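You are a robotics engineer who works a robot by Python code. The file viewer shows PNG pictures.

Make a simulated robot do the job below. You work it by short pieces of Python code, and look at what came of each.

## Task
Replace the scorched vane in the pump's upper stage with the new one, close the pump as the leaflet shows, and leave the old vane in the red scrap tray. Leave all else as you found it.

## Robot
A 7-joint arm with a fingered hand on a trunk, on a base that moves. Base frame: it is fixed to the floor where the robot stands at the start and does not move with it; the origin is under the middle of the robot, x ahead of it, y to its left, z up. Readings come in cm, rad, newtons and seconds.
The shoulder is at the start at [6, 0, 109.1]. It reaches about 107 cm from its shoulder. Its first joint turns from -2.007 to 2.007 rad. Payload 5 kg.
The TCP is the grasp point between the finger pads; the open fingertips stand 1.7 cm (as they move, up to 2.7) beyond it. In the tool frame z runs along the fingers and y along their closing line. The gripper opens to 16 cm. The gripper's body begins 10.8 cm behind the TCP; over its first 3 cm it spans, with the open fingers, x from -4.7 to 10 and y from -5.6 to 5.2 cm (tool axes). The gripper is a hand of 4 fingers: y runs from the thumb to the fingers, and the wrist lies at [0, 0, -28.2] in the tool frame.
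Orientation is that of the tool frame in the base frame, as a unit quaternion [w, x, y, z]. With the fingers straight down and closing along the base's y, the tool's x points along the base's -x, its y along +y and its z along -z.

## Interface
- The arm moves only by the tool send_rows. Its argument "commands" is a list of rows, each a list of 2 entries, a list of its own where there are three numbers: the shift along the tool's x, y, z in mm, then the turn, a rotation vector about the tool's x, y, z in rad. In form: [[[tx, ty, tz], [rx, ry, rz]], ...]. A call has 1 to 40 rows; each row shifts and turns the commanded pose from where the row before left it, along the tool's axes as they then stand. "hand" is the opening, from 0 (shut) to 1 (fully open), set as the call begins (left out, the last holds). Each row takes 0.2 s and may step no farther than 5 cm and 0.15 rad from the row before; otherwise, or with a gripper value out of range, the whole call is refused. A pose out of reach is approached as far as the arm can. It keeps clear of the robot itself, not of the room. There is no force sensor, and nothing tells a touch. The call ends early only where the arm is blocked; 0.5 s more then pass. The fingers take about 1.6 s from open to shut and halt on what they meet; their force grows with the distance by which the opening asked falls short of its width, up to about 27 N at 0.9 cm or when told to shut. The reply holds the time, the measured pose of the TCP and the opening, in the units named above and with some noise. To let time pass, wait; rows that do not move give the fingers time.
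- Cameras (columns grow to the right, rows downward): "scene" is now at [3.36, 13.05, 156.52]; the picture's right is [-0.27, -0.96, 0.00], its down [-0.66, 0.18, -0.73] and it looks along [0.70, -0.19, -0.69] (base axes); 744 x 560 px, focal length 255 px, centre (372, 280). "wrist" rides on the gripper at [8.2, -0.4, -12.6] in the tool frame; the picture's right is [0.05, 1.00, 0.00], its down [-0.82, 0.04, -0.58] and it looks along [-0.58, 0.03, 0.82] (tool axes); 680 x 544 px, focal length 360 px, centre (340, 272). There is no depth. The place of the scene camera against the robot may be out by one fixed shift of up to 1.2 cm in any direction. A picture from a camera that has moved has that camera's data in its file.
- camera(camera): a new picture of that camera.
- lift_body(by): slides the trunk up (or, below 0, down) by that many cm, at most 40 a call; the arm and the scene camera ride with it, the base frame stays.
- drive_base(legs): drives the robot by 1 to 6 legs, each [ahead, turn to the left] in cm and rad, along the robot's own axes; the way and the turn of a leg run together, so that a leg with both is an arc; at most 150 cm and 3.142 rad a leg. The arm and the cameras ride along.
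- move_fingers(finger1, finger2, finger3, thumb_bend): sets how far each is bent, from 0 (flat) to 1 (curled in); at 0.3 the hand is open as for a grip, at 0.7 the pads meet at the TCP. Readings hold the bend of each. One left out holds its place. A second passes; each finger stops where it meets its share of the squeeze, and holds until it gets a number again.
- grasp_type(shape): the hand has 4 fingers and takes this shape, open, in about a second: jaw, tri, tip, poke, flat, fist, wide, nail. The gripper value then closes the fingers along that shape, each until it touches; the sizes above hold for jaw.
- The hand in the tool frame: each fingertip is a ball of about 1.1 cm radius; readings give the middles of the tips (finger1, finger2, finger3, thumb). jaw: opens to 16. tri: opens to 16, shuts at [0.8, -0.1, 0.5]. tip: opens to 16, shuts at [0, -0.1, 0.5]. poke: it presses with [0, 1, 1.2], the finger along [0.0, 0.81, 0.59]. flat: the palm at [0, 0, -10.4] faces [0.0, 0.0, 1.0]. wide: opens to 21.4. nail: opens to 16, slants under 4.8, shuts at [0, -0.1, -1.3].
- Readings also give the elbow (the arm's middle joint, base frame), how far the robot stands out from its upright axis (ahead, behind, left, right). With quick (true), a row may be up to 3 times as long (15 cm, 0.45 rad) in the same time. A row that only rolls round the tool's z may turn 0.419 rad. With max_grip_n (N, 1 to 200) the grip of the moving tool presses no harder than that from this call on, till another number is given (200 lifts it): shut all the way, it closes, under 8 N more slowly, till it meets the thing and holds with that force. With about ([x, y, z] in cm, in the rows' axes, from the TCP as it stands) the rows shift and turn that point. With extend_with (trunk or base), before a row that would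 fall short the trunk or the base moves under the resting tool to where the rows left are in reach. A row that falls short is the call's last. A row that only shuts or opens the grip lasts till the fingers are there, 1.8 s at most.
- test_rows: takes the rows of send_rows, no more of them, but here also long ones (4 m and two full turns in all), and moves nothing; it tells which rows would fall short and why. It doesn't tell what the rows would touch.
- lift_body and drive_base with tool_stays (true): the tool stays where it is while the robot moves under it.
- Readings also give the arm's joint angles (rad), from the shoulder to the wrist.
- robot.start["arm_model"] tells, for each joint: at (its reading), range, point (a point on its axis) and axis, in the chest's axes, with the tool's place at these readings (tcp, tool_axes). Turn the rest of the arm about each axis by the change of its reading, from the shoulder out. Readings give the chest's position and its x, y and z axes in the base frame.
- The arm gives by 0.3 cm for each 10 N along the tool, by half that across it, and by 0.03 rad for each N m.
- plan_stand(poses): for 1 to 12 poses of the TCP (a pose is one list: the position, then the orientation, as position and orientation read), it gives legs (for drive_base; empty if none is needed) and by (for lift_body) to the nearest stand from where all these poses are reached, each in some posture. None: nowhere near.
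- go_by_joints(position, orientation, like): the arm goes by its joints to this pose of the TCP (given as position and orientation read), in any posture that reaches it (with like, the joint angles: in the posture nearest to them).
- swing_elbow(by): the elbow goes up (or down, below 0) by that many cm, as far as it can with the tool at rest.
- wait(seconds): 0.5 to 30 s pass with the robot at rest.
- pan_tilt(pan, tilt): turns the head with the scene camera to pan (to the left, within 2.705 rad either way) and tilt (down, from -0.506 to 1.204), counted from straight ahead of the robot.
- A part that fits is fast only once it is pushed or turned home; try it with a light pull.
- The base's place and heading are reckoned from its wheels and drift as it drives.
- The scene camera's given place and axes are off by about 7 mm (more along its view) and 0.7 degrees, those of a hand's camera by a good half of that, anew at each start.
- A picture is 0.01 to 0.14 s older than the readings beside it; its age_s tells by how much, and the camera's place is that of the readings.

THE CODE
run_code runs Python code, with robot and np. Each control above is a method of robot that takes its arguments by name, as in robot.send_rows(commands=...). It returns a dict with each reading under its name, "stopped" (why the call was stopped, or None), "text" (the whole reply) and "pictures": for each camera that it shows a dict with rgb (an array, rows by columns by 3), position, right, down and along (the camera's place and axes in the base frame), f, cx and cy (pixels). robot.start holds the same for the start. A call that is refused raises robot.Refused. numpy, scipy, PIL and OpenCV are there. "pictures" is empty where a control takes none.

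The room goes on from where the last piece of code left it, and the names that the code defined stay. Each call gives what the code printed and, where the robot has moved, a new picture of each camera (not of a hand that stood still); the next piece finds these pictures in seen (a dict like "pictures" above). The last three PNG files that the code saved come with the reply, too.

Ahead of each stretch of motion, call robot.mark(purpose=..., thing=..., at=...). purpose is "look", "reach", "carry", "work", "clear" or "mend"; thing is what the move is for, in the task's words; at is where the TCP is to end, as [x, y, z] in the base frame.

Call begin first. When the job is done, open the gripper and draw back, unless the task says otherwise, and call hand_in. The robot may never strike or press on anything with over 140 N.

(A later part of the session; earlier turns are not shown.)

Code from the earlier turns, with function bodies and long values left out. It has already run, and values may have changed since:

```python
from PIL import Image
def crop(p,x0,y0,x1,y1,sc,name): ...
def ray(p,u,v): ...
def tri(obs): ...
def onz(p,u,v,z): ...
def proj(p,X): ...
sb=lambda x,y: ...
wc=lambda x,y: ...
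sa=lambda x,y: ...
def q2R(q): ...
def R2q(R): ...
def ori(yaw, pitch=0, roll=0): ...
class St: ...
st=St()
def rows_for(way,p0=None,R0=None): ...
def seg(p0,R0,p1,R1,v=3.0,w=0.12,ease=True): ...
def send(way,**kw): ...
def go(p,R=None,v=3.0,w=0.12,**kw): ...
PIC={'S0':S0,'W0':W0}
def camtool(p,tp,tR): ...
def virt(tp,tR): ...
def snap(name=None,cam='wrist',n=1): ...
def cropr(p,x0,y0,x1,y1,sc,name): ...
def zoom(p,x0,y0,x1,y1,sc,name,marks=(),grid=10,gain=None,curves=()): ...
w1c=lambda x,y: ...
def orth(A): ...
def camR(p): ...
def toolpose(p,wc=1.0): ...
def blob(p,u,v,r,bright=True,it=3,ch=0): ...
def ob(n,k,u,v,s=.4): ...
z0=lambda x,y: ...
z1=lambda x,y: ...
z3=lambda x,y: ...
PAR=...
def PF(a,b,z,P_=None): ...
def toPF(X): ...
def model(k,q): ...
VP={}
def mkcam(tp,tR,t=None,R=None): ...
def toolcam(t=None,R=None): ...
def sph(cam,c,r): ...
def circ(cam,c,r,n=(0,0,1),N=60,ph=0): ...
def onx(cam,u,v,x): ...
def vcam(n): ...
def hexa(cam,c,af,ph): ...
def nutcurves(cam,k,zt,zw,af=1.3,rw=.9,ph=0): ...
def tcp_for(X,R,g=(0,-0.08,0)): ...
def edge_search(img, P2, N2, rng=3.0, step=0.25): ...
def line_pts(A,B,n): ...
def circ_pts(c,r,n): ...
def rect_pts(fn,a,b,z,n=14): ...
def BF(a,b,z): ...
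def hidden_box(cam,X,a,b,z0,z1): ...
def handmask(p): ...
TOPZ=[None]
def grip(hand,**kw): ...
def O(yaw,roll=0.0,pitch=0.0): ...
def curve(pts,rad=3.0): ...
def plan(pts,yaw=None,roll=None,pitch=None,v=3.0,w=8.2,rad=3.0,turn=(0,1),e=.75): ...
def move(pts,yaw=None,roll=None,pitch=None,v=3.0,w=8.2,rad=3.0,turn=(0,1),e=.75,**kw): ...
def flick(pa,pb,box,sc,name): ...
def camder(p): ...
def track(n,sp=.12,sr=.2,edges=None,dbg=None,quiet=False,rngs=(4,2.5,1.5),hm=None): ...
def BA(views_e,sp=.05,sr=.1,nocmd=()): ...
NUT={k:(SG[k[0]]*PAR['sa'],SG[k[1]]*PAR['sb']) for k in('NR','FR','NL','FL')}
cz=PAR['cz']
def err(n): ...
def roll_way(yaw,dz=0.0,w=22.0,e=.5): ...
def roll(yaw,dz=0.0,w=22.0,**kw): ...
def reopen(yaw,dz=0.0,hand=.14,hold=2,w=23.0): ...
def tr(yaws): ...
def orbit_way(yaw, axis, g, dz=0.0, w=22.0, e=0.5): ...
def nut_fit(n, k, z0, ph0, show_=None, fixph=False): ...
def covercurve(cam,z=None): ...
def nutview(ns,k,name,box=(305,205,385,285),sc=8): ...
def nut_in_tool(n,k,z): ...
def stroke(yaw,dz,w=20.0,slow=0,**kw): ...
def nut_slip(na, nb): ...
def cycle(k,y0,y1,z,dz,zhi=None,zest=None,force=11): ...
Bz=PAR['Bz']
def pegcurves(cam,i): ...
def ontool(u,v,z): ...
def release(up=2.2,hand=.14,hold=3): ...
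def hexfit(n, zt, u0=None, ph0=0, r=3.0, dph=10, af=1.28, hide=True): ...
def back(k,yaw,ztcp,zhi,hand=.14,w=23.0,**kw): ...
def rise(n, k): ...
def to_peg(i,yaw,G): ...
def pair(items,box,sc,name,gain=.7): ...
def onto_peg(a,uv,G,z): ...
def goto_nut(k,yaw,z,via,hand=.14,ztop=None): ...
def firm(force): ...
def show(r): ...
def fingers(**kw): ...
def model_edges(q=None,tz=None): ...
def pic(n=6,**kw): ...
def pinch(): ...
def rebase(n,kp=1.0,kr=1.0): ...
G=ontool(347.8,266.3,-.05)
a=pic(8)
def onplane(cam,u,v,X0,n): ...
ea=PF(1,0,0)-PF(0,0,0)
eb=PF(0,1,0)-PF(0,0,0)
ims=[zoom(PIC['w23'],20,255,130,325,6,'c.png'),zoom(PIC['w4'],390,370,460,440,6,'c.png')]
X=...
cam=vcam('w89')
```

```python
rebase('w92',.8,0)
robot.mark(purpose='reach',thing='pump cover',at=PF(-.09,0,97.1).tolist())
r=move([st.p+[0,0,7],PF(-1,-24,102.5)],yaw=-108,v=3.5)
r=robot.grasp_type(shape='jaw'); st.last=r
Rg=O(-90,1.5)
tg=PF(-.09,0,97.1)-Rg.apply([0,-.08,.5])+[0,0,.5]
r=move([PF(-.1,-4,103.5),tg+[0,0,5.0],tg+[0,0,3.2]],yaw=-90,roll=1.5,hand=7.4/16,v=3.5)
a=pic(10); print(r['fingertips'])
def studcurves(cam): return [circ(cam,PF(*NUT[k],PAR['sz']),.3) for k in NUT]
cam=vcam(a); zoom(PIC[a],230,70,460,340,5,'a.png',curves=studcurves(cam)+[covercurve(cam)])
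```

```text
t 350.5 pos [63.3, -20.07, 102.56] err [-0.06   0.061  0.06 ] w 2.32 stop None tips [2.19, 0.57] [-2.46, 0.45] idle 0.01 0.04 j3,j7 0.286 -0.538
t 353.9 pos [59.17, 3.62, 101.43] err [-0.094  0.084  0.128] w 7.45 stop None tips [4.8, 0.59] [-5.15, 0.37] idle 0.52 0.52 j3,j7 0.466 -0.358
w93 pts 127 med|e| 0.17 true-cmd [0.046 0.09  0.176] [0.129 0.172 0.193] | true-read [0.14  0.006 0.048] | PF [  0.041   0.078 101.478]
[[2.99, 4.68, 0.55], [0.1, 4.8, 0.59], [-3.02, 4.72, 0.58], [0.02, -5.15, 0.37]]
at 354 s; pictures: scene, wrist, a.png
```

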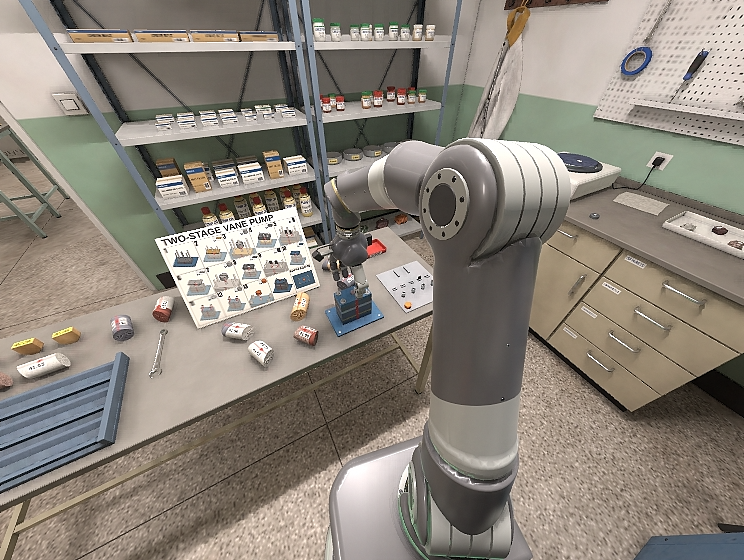

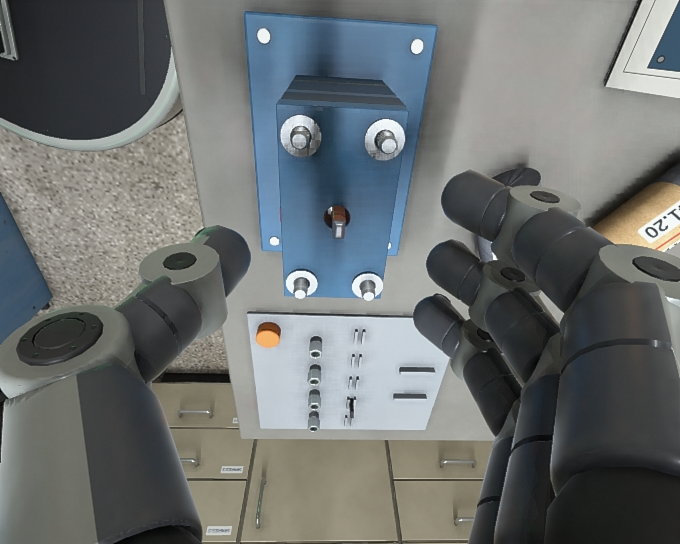

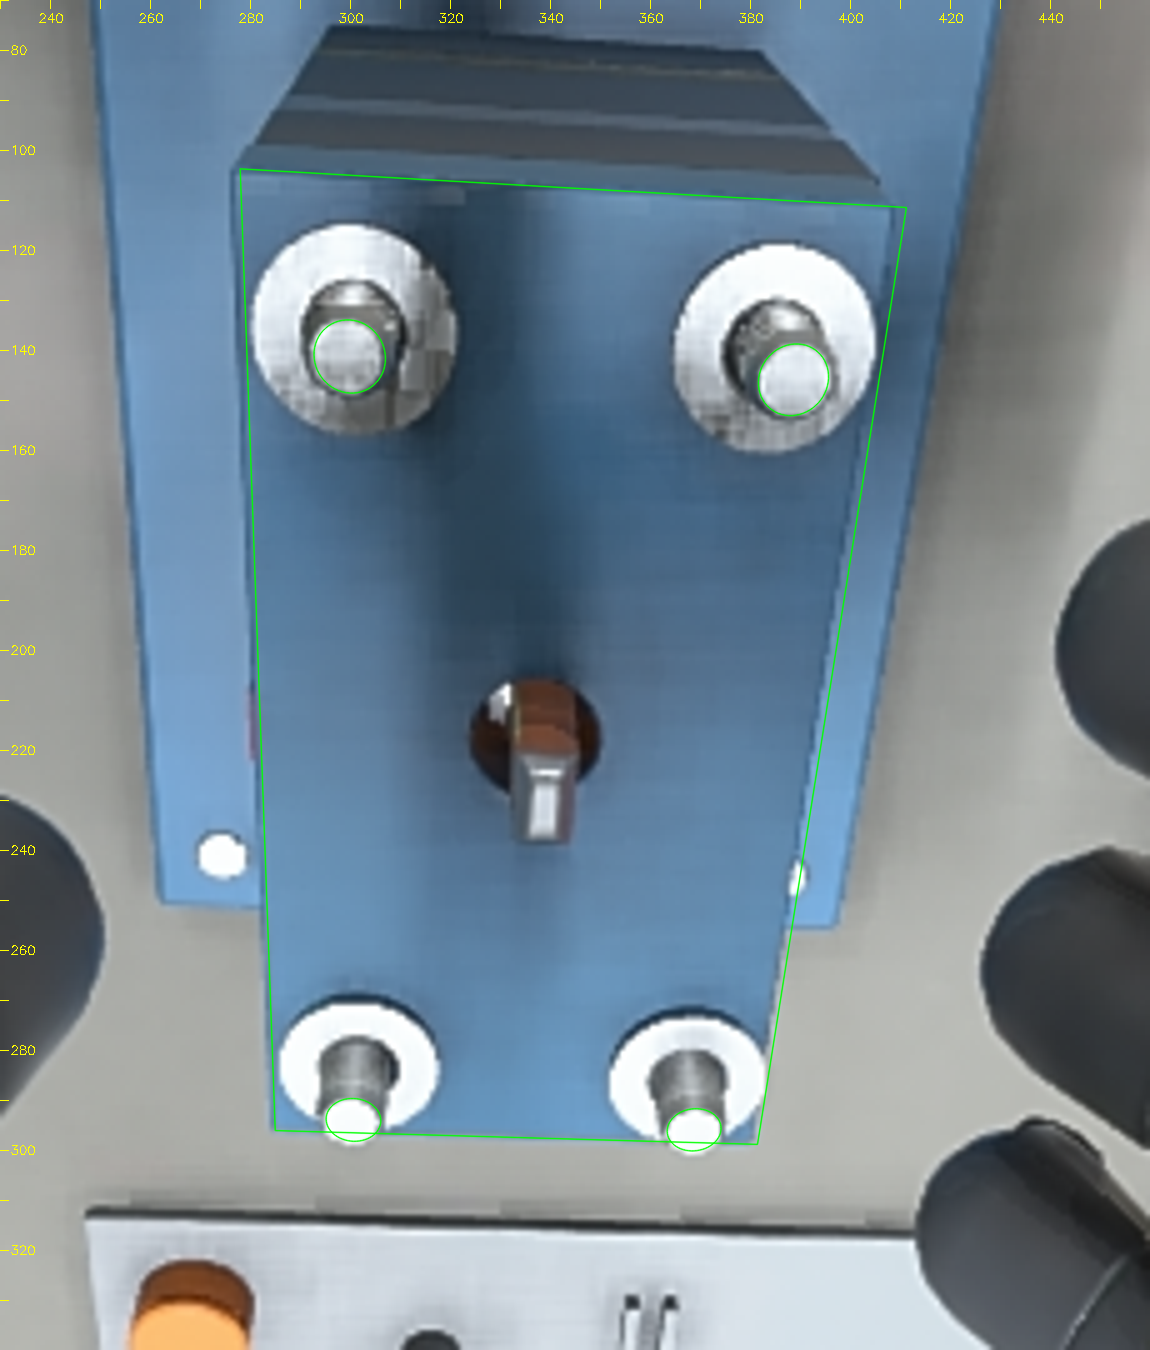

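```python
rebase('w93',1,.7); st.p[2]-=.04
r=move([PF(0,0,97.1)],v=1.2)
a=pic(); 
r=grip(0,max_grip_n=18); b=pic(10); print(r['fingertips'])
cam=vcam(b); zoom(PIC[b],200,90,480,380,4.5,'a.png',curves=studcurves(cam)+[covercurve(cam)],gain=.8)
```

```text
t 355.4 pos [59.24, 3.54, 96.86] err [-0.046 -0.001 -0.24 ] w 7.41 stop None tips [4.8, 0.56] [-4.98, 0.44] idle 0.52 0.52 j3,j7 0.449 -0.293
w94 pts 102 med|e| 0.15 true-cmd [-0.055 -0.045 -0.077] [-0.118  0.086  0.089] | true-read [-0.009 -0.044  0.163] | PF [-0.064 -0.033 97.023]
t 356.9 pos [59.26, 3.54, 96.86] err [-0.026 -0.001 -0.24 ] w 5.25 stop None tips [3.75, 0.68] [-3.93, 0.41] idle 0.57 0.57 j3,j7 0.45 -0.293
w95 pts 90 med|e| 0.15 true-cmd [-0.038 -0.047 -0.054] [-0.085  0.049  0.073] | true-read [-0.011 -0.046  0.186] | PF [-0.047 -0.038 97.046]
[[2.96, 3.82, 0.59], [0.05, 3.75, 0.68], [-3.01, 3.69, 0.68], [0.01, -3.93, 0.41]]
at 357 s; pictures: scene, wrist, a.png
```

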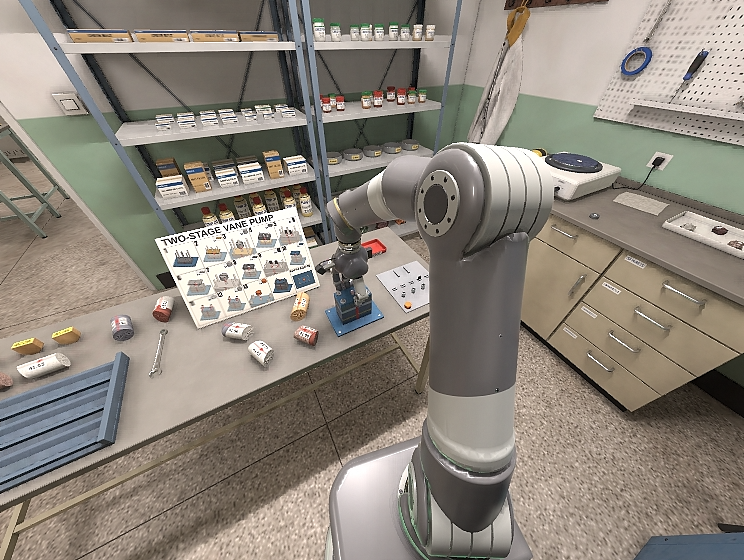

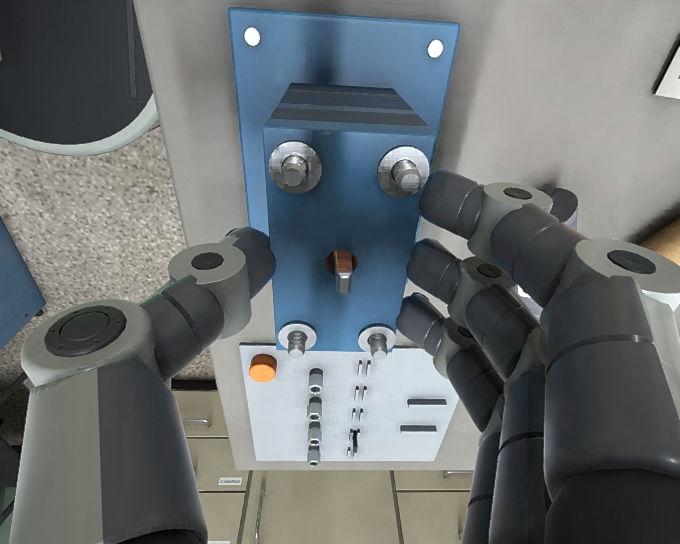

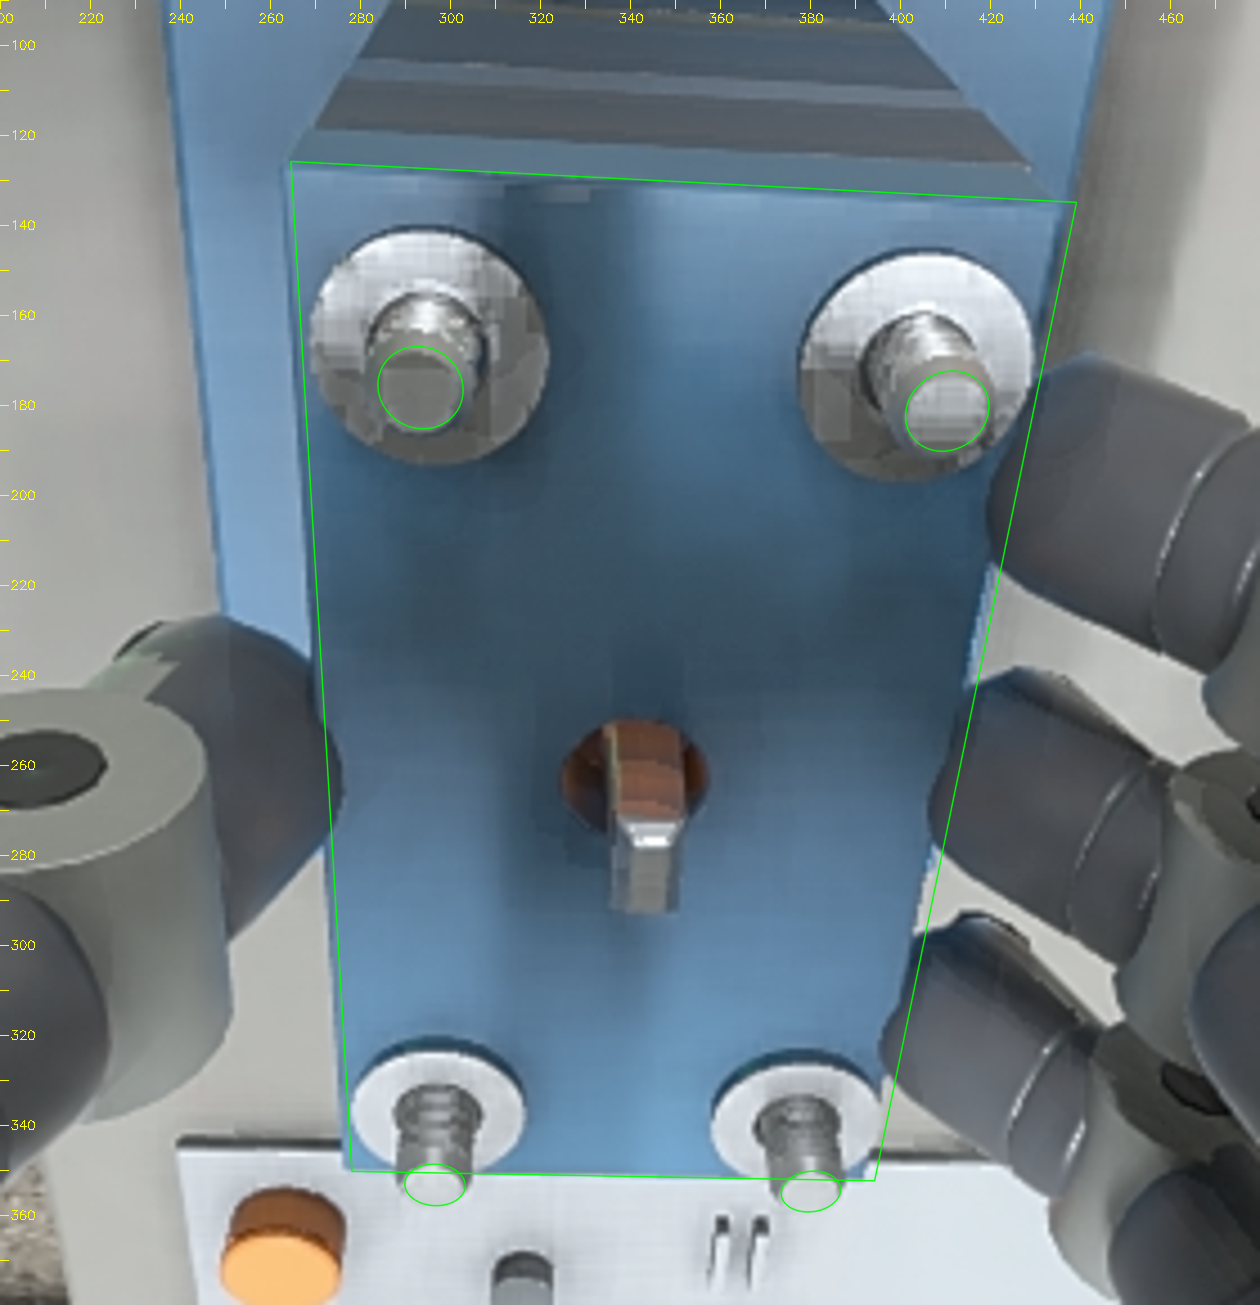

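```python
robot.mark(purpose='carry',thing='pump cover',at=PF(10.5,-26.1,88.6).tolist())
p0=st.p.copy()
r=send([(p0+ea*.04*min(1,h/.5)+[0,0,h],st.R) for h in(.1,.25,.45,.7,.95,1.2,1.45,1.7)])
a=pic(8); flick(PIC['w95'],PIC[a],(200,90,480,380),4.5,'b.png')
zoom(PIC[a],200,90,480,380,4.5,'a.png',gain=.8)
```

```text
t 358.8 pos [59.17, 3.53, 98.72] err [-0.155 -0.02  -0.08 ] w 5.25 stop None tips [3.75, 0.68] [-3.93, 0.41] idle 0.57 0.57 j3,j7 0.452 -0.319
w96 pts 92 med|e| 0.14 true-cmd [ 0.022 -0.084 -0.026] [-0.1    0.046  0.132] | true-read [ 0.177 -0.064  0.054] | PF [ 0.044 -0.086 98.774]
at 359 s; pictures: scene, wrist, b.png, a.png
```

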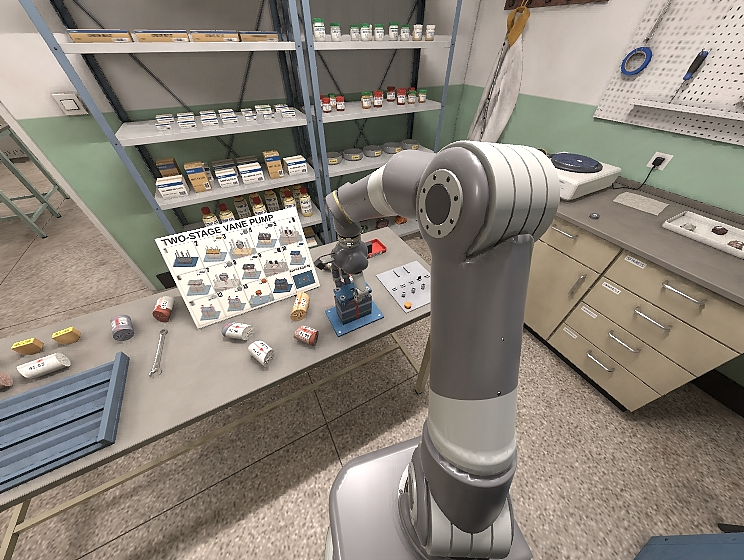

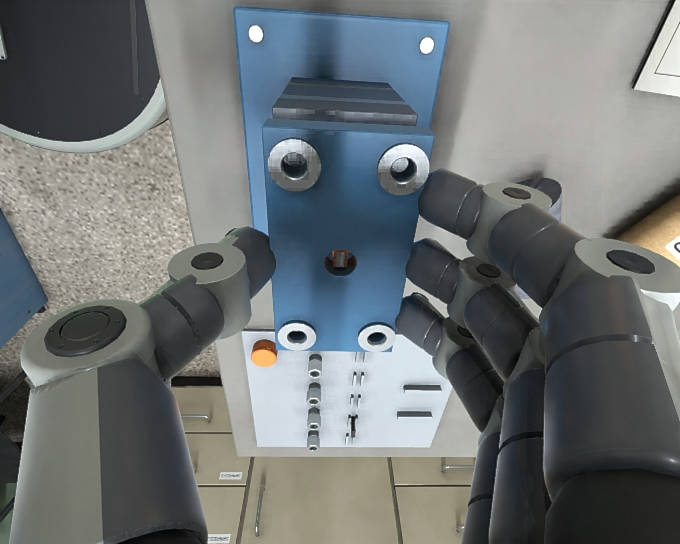

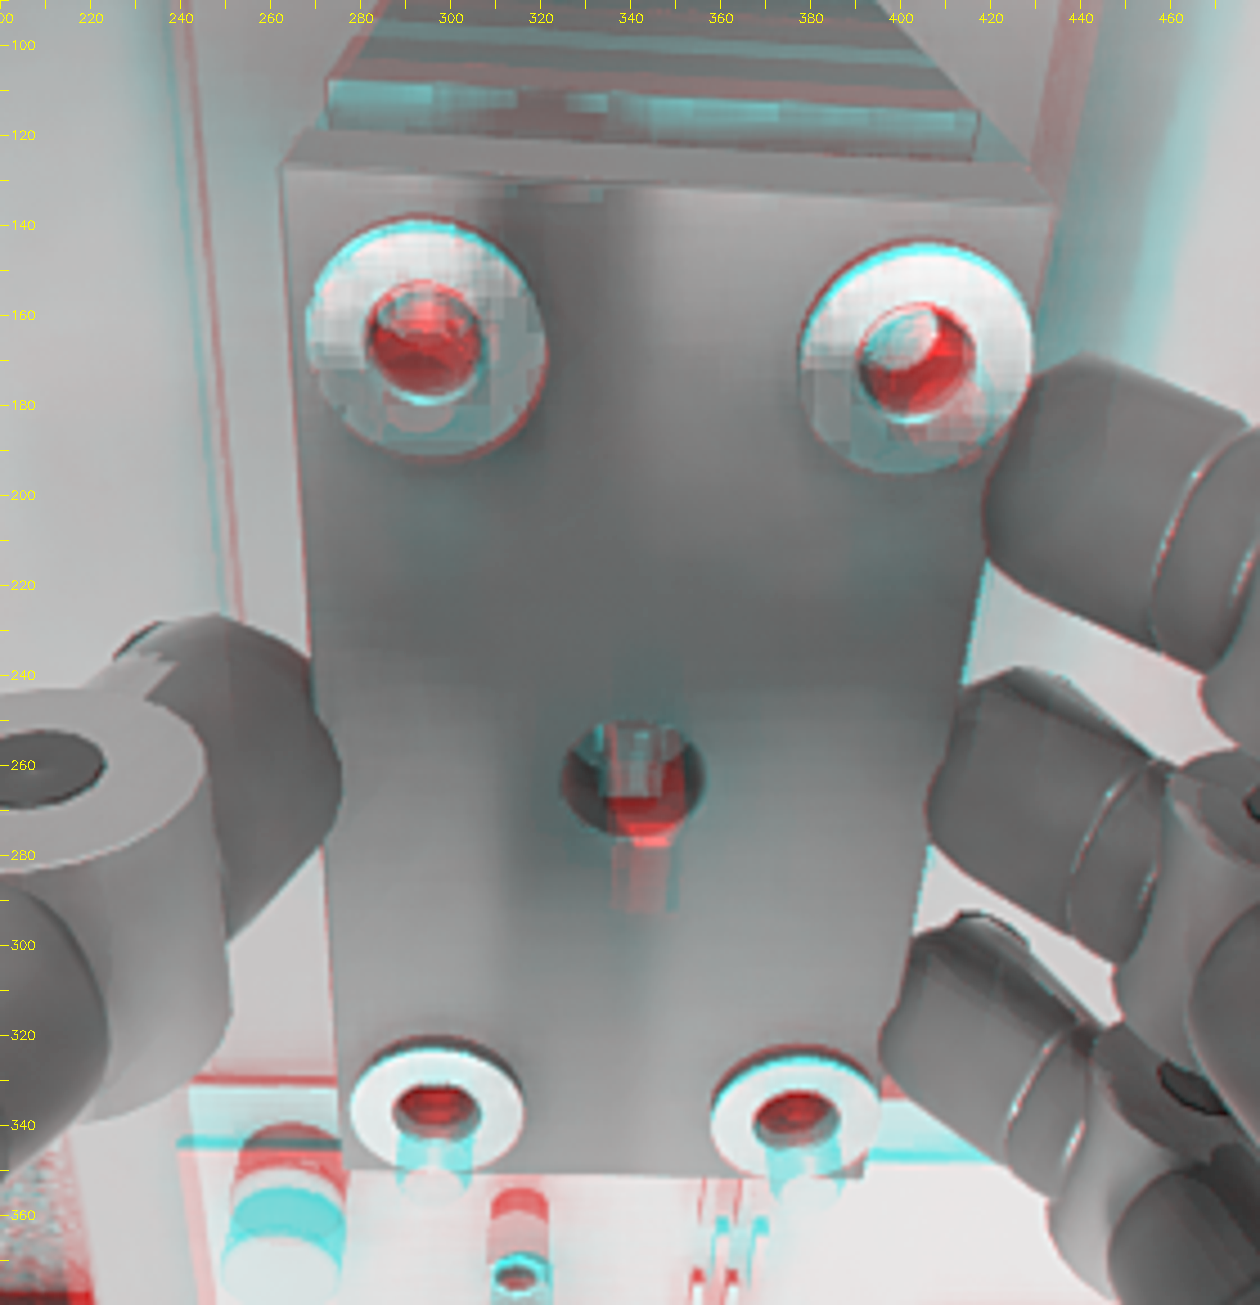

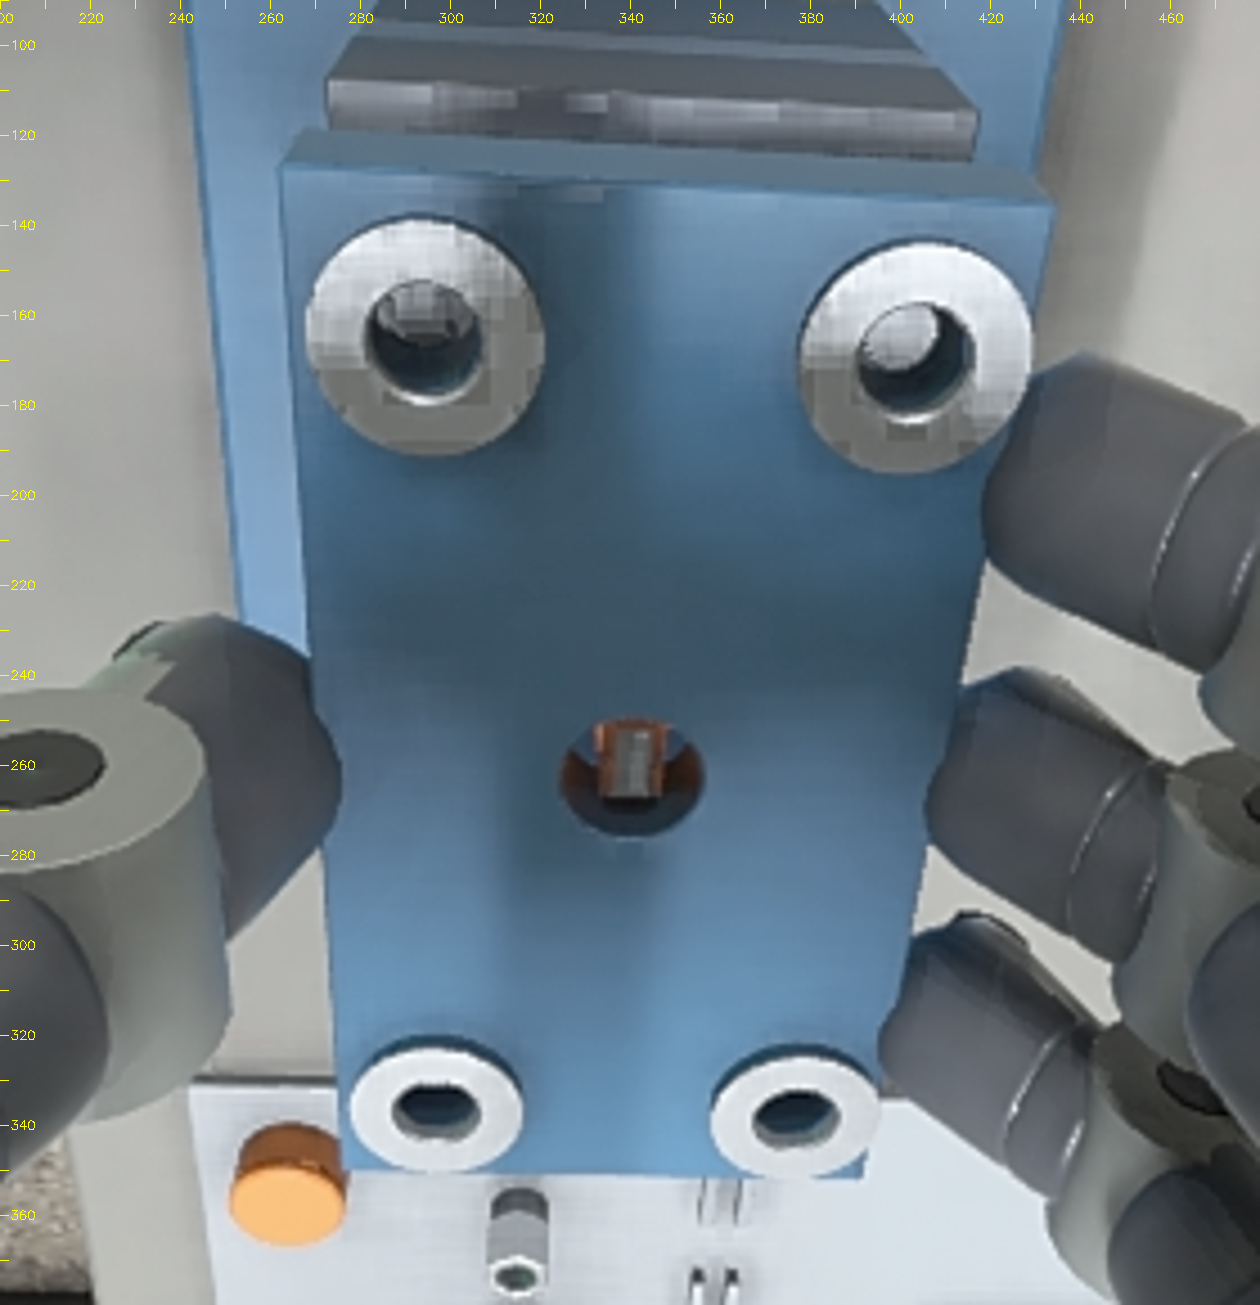

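```python
RAIL=(10.53,-26.1)
p0=st.p.copy()
way=[(p0+[0,0,h],st.R) for h in(.3,.65,1.05)]
st.p=way[-1][0]; w2,ang=plan([st.p+[0,0,2.2],PF(4,-13,102),PF(RAIL[0]+.04,RAIL[1],97),PF(RAIL[0]+.04,RAIL[1],90.3)],v=2.2,e=.7); st.p=p0
r=send(way+w2)
a=pic(8); cam=vcam(a)
rails=[proj(cam,np.array([PF(x,y+s,87.33) for x,s in((8.55,-.3),(12.52,-.3),(12.52,.3),(8.55,.3),(8.55,-.3))])) for y in(-23.7,-28.5)]
zoom(PIC[a],200,90,480,380,4.5,'a.png',gain=.8,curves=rails); flick(PIC['w96'],PIC[a],(200,90,480,380),4.5,'b.png')
```

```text
t 364.4 pos [75.02, -19.89, 90.19] err [-0.093 -0.141 -0.11 ] w 5.25 stop None tips [3.75, 0.68] [-3.93, 0.41] idle 0.57 0.57 j3,j7 0.316 -0.763
w97 pts 14 med|e| 0.12 true-cmd [-0.047 -0.169 -0.06 ] [-0.122 -0.12   0.147] | true-read [ 0.046 -0.028  0.05 ] | PF [ 10.488 -26.256  90.24 ]
at 364 s; pictures: scene, wrist, a.png, b.png
```

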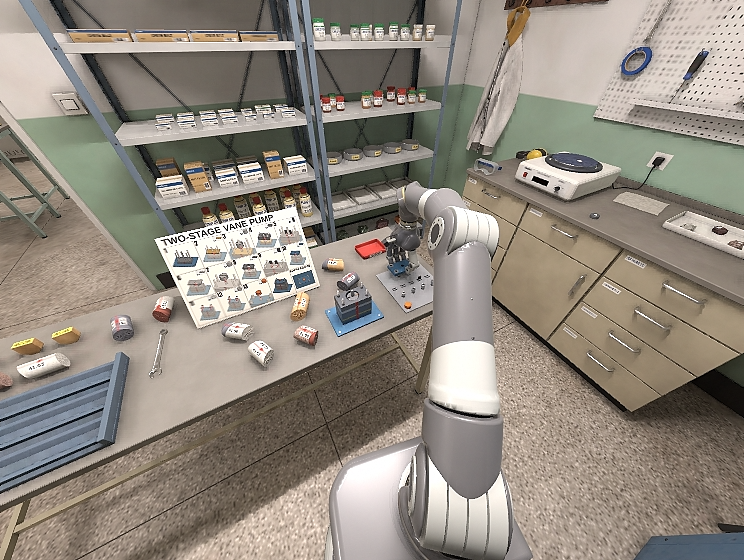

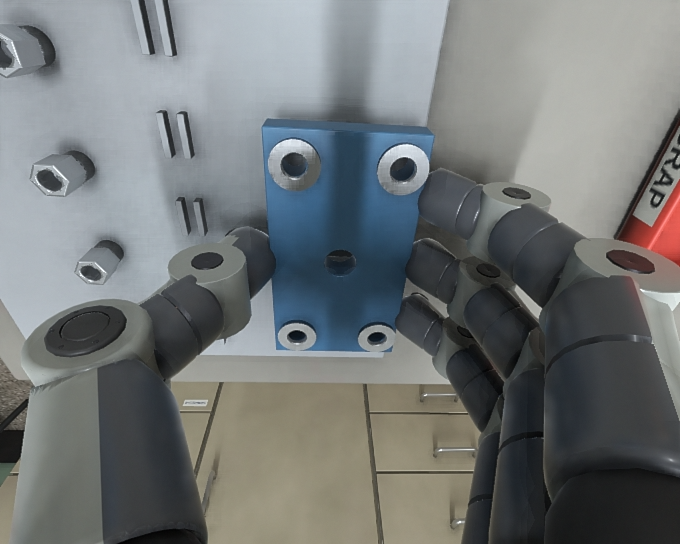

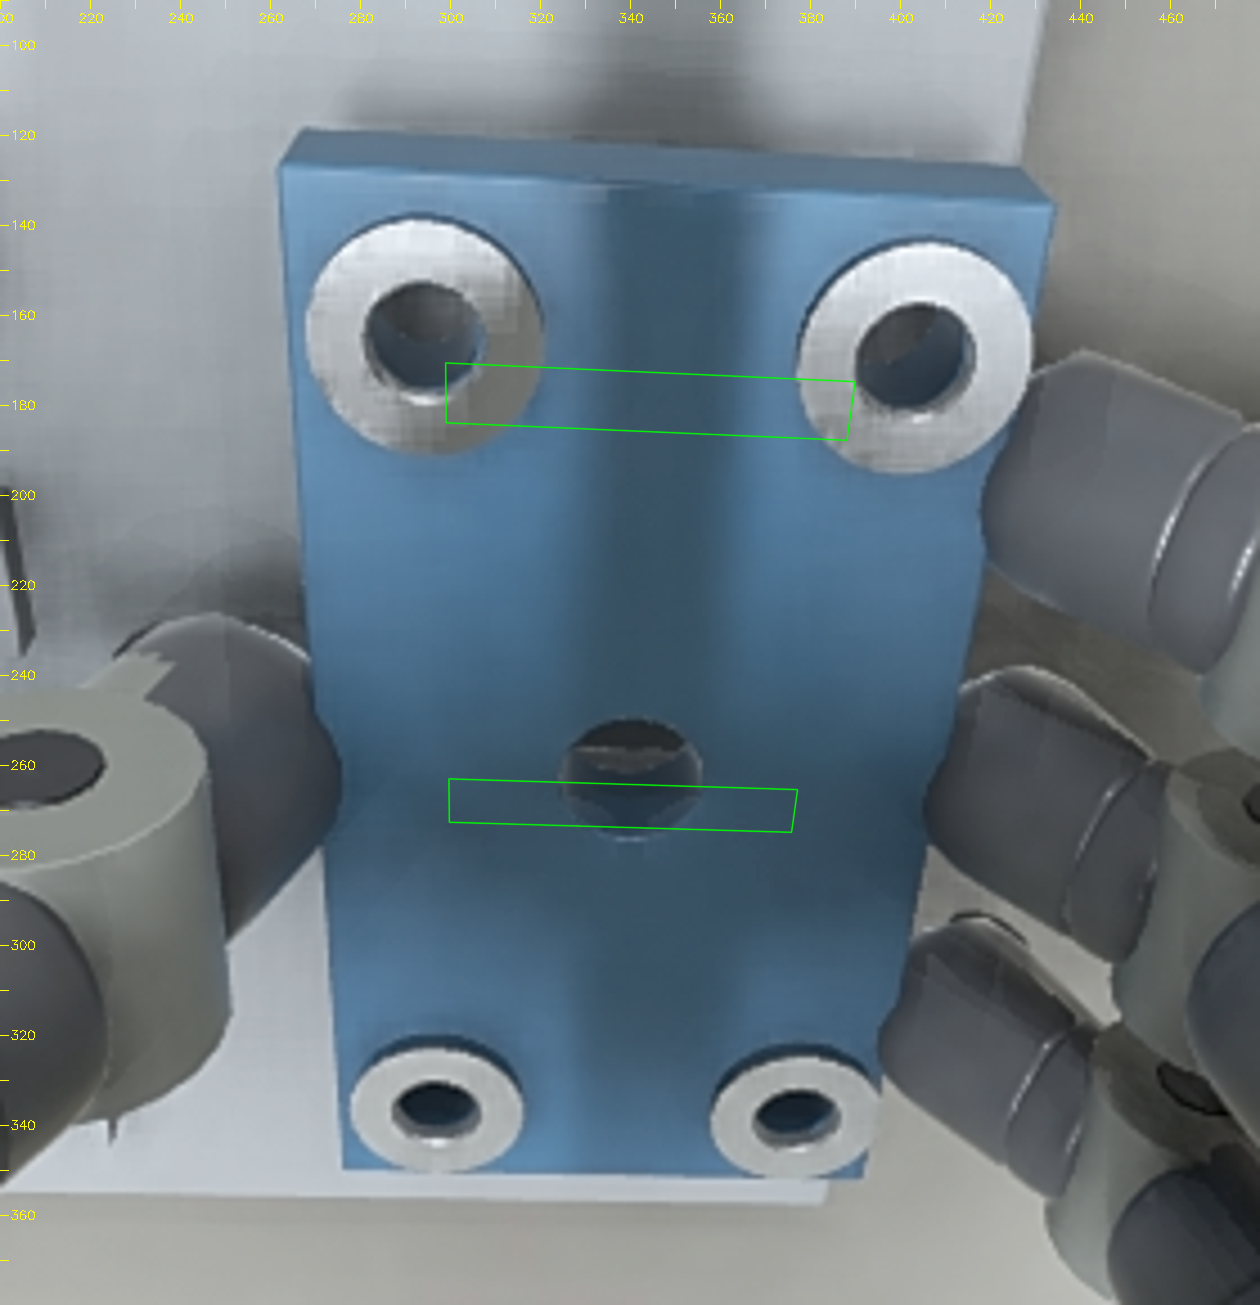

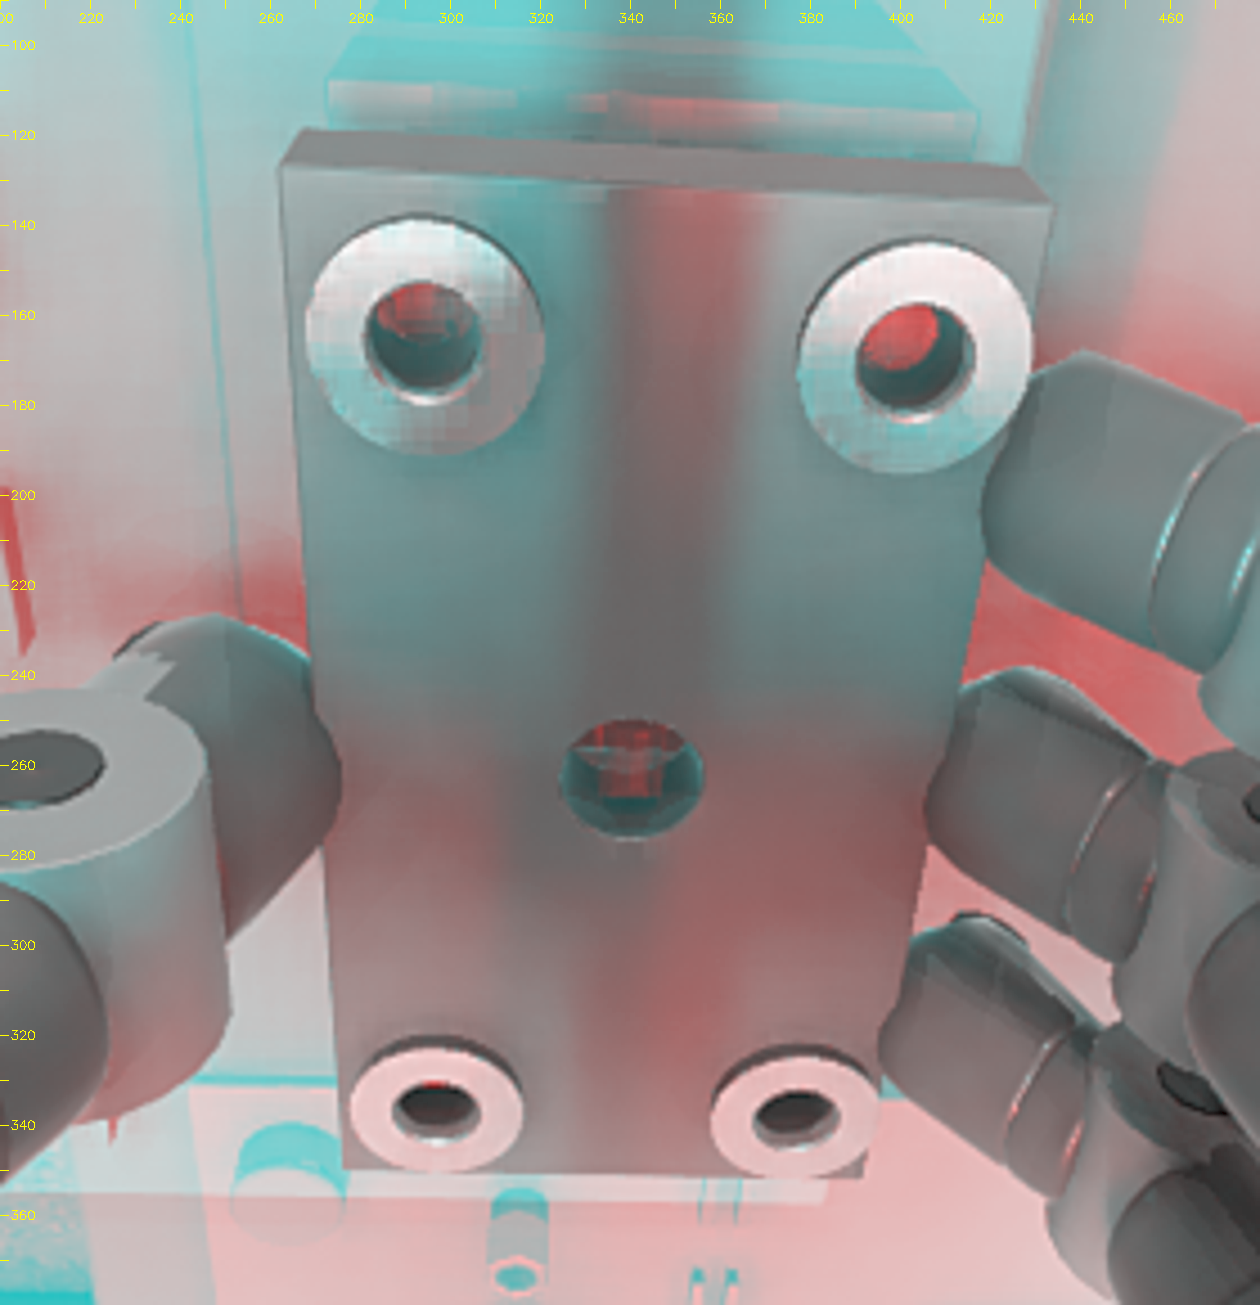

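```python
tg=st.p+ea*.04+eb*.13; tg[2]=88.53
r=move([tg],v=.45)
a=pic(8); COVER_SET=(VP[a][0].copy(),a)
robot.mark(purpose='clear',thing='pump cover',at=(st.p+[0,0,3]).tolist())
release(up=3.0,hand=7.2/16,hold=4); b=pic(8)
flick(PIC['w97'],PIC[a],(200,90,480,380),3.5,'b.png')
zoom(PIC[b],200,70,480,360,4.5,'a.png',gain=.8)
s=snap('s5','scene',10); zoom(s,325,270,385,325,16,'c.png')
```

```text
t 365.8 pos [75.06, -19.77, 88.72] err [-0.065 -0.156  0.19 ] w 5.25 stop None tips [3.75, 0.68] [-3.93, 0.41] idle 0.57 0.57 j3,j7 0.314 -0.745
w98 pts 15 med|e| 0.10 true-cmd [-0.082 -0.125  0.175] [-0.157 -0.148  0.042] | true-read [-0.017  0.031 -0.015] | PF [ 10.504 -26.075  88.705]
t 368.6 pos [75.12, -19.68, 91.57] err [-0.005 -0.066  0.04 ] w 7.13 stop None tips [4.55, 0.66] [-4.82, 0.45] idle 0.52 0.52 j3,j7 0.311 -0.775
w99 pts 24 med|e| 0.34 true-cmd [-0.013 -0.106  0.055] [-0.176 -0.273  0.325] | true-read [-0.008 -0.039  0.015] | PF [ 10.575 -26.071  91.585]
at 369 s; pictures: scene, wrist, b.png, a.png, c.png
```

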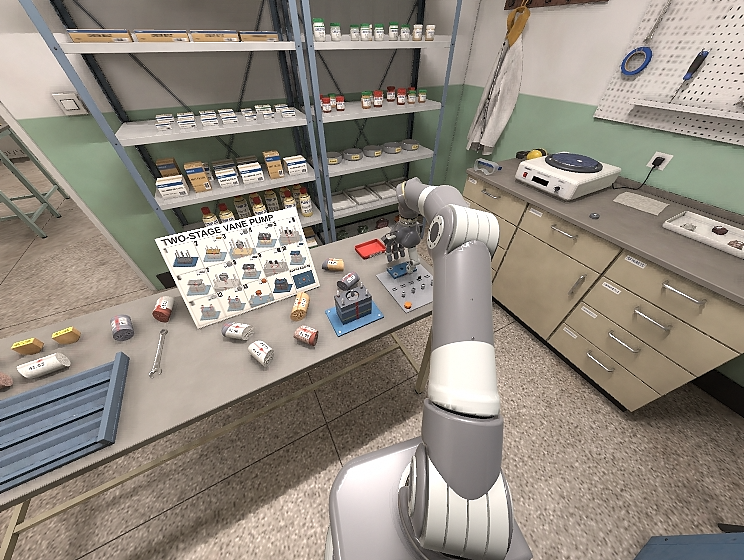

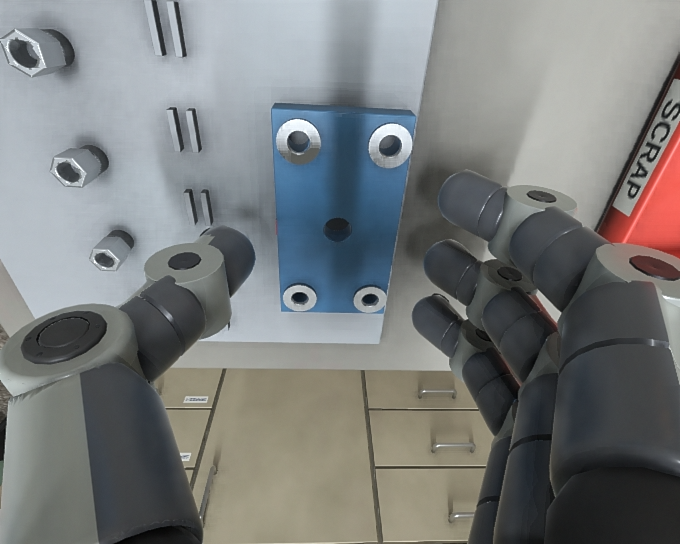

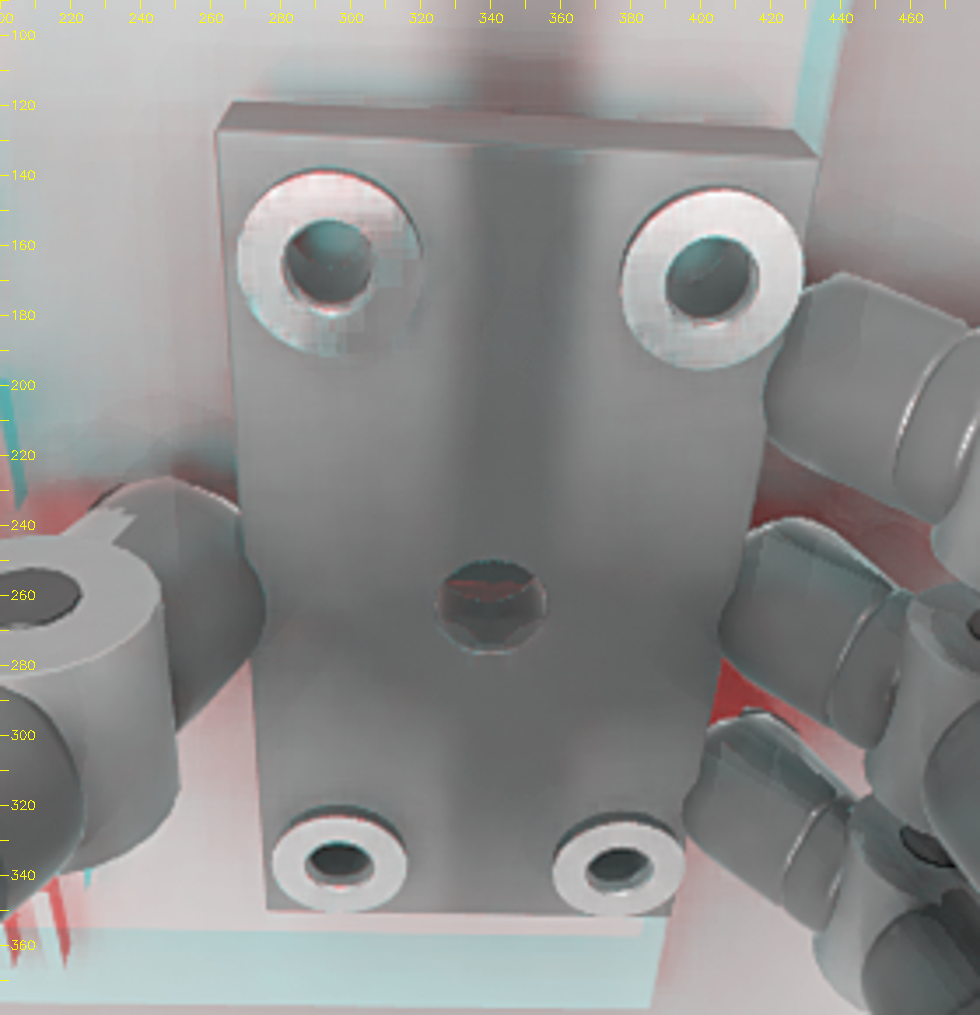

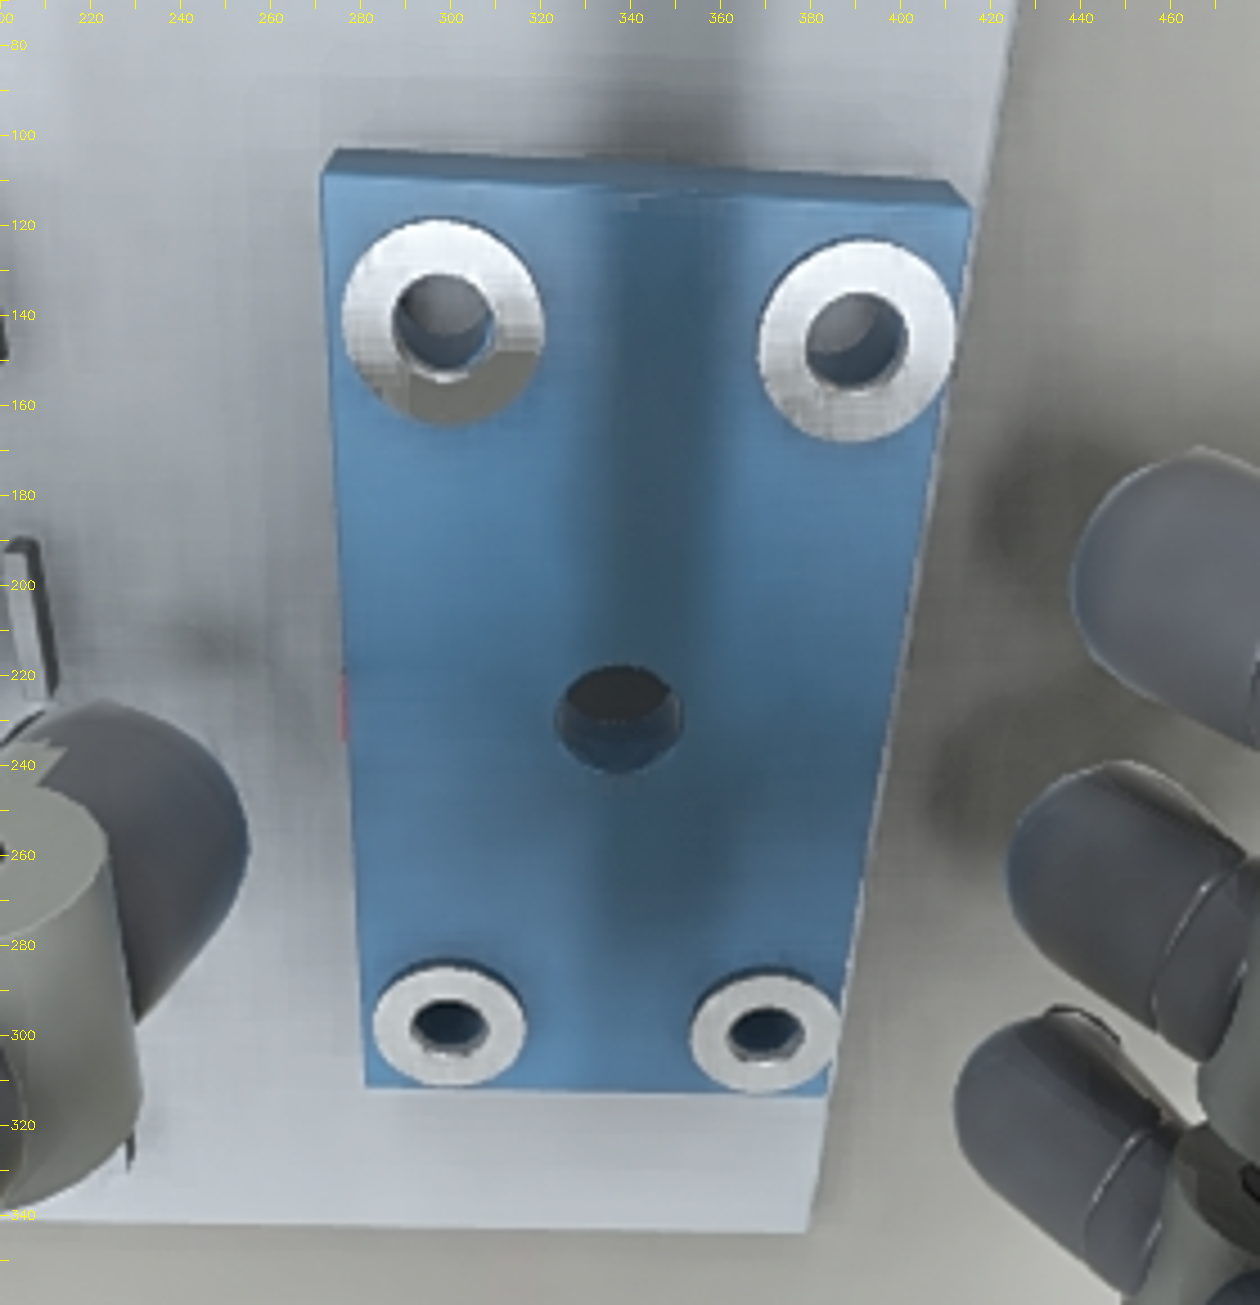

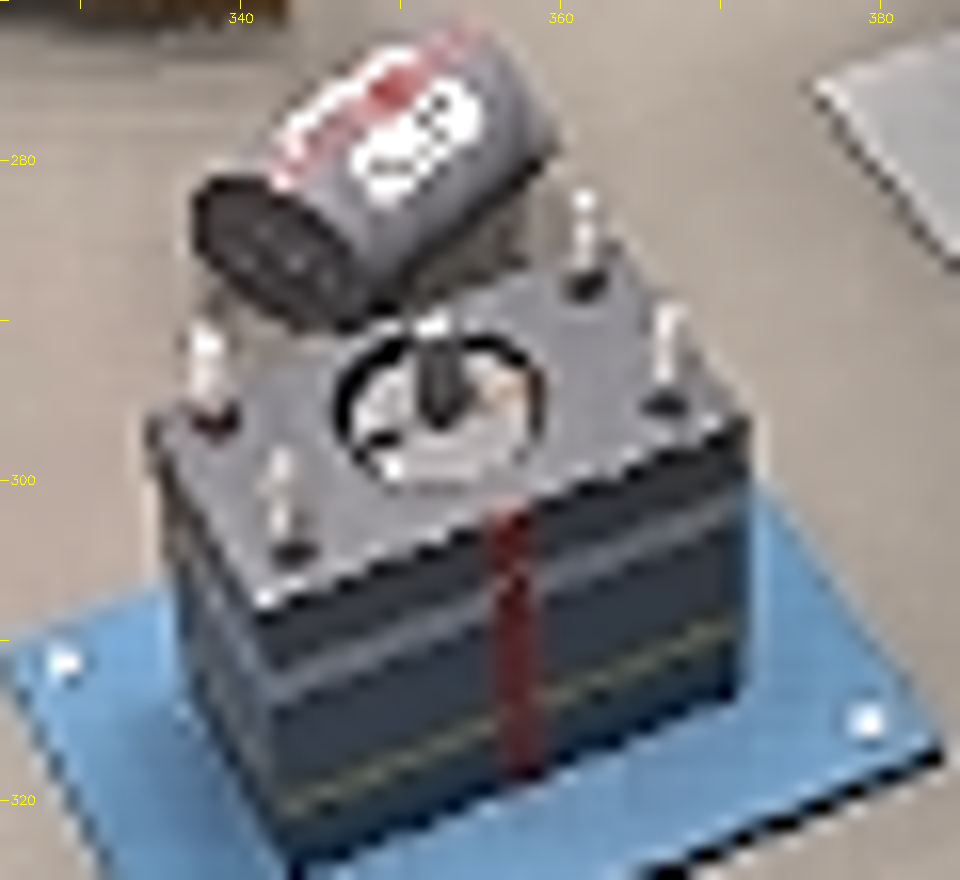

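```python
TOPZ[0]=95.8
rebase('w99',.8,0)
robot.mark(purpose='reach',thing='scorched vane',at=PF(0,-1.2,100.6).tolist())
r=move([st.p+[0,0,7],PF(2,-10,103),PF(0,0,102.5),PF(0,0,100.6)],v=3.5)
a=pic(12); cam=vcam(a)
zoom(PIC[a],230,70,460,340,5,'a.png',gain=.8)
zoom(PIC[a],285,150,395,270,11,'b.png',gain=.7)
```

```text
t 372.1 pos [59.3, 3.55, 100.53] err [ 0.014  0.009 -0.07 ] w 7.13 stop None tips [4.55, 0.66] [-4.82, 0.45] idle 0.52 0.52 j3,j7 0.473 -0.33
w100 pts 119 med|e| 0.13 true-cmd [-0.021  0.01  -0.124] [-0.218 -0.07  -0.008] | true-read [-0.035  0.002 -0.054] | PF [ -0.019   0.015 100.476]
at 372 s; pictures: scene, wrist, a.png, b.png
```

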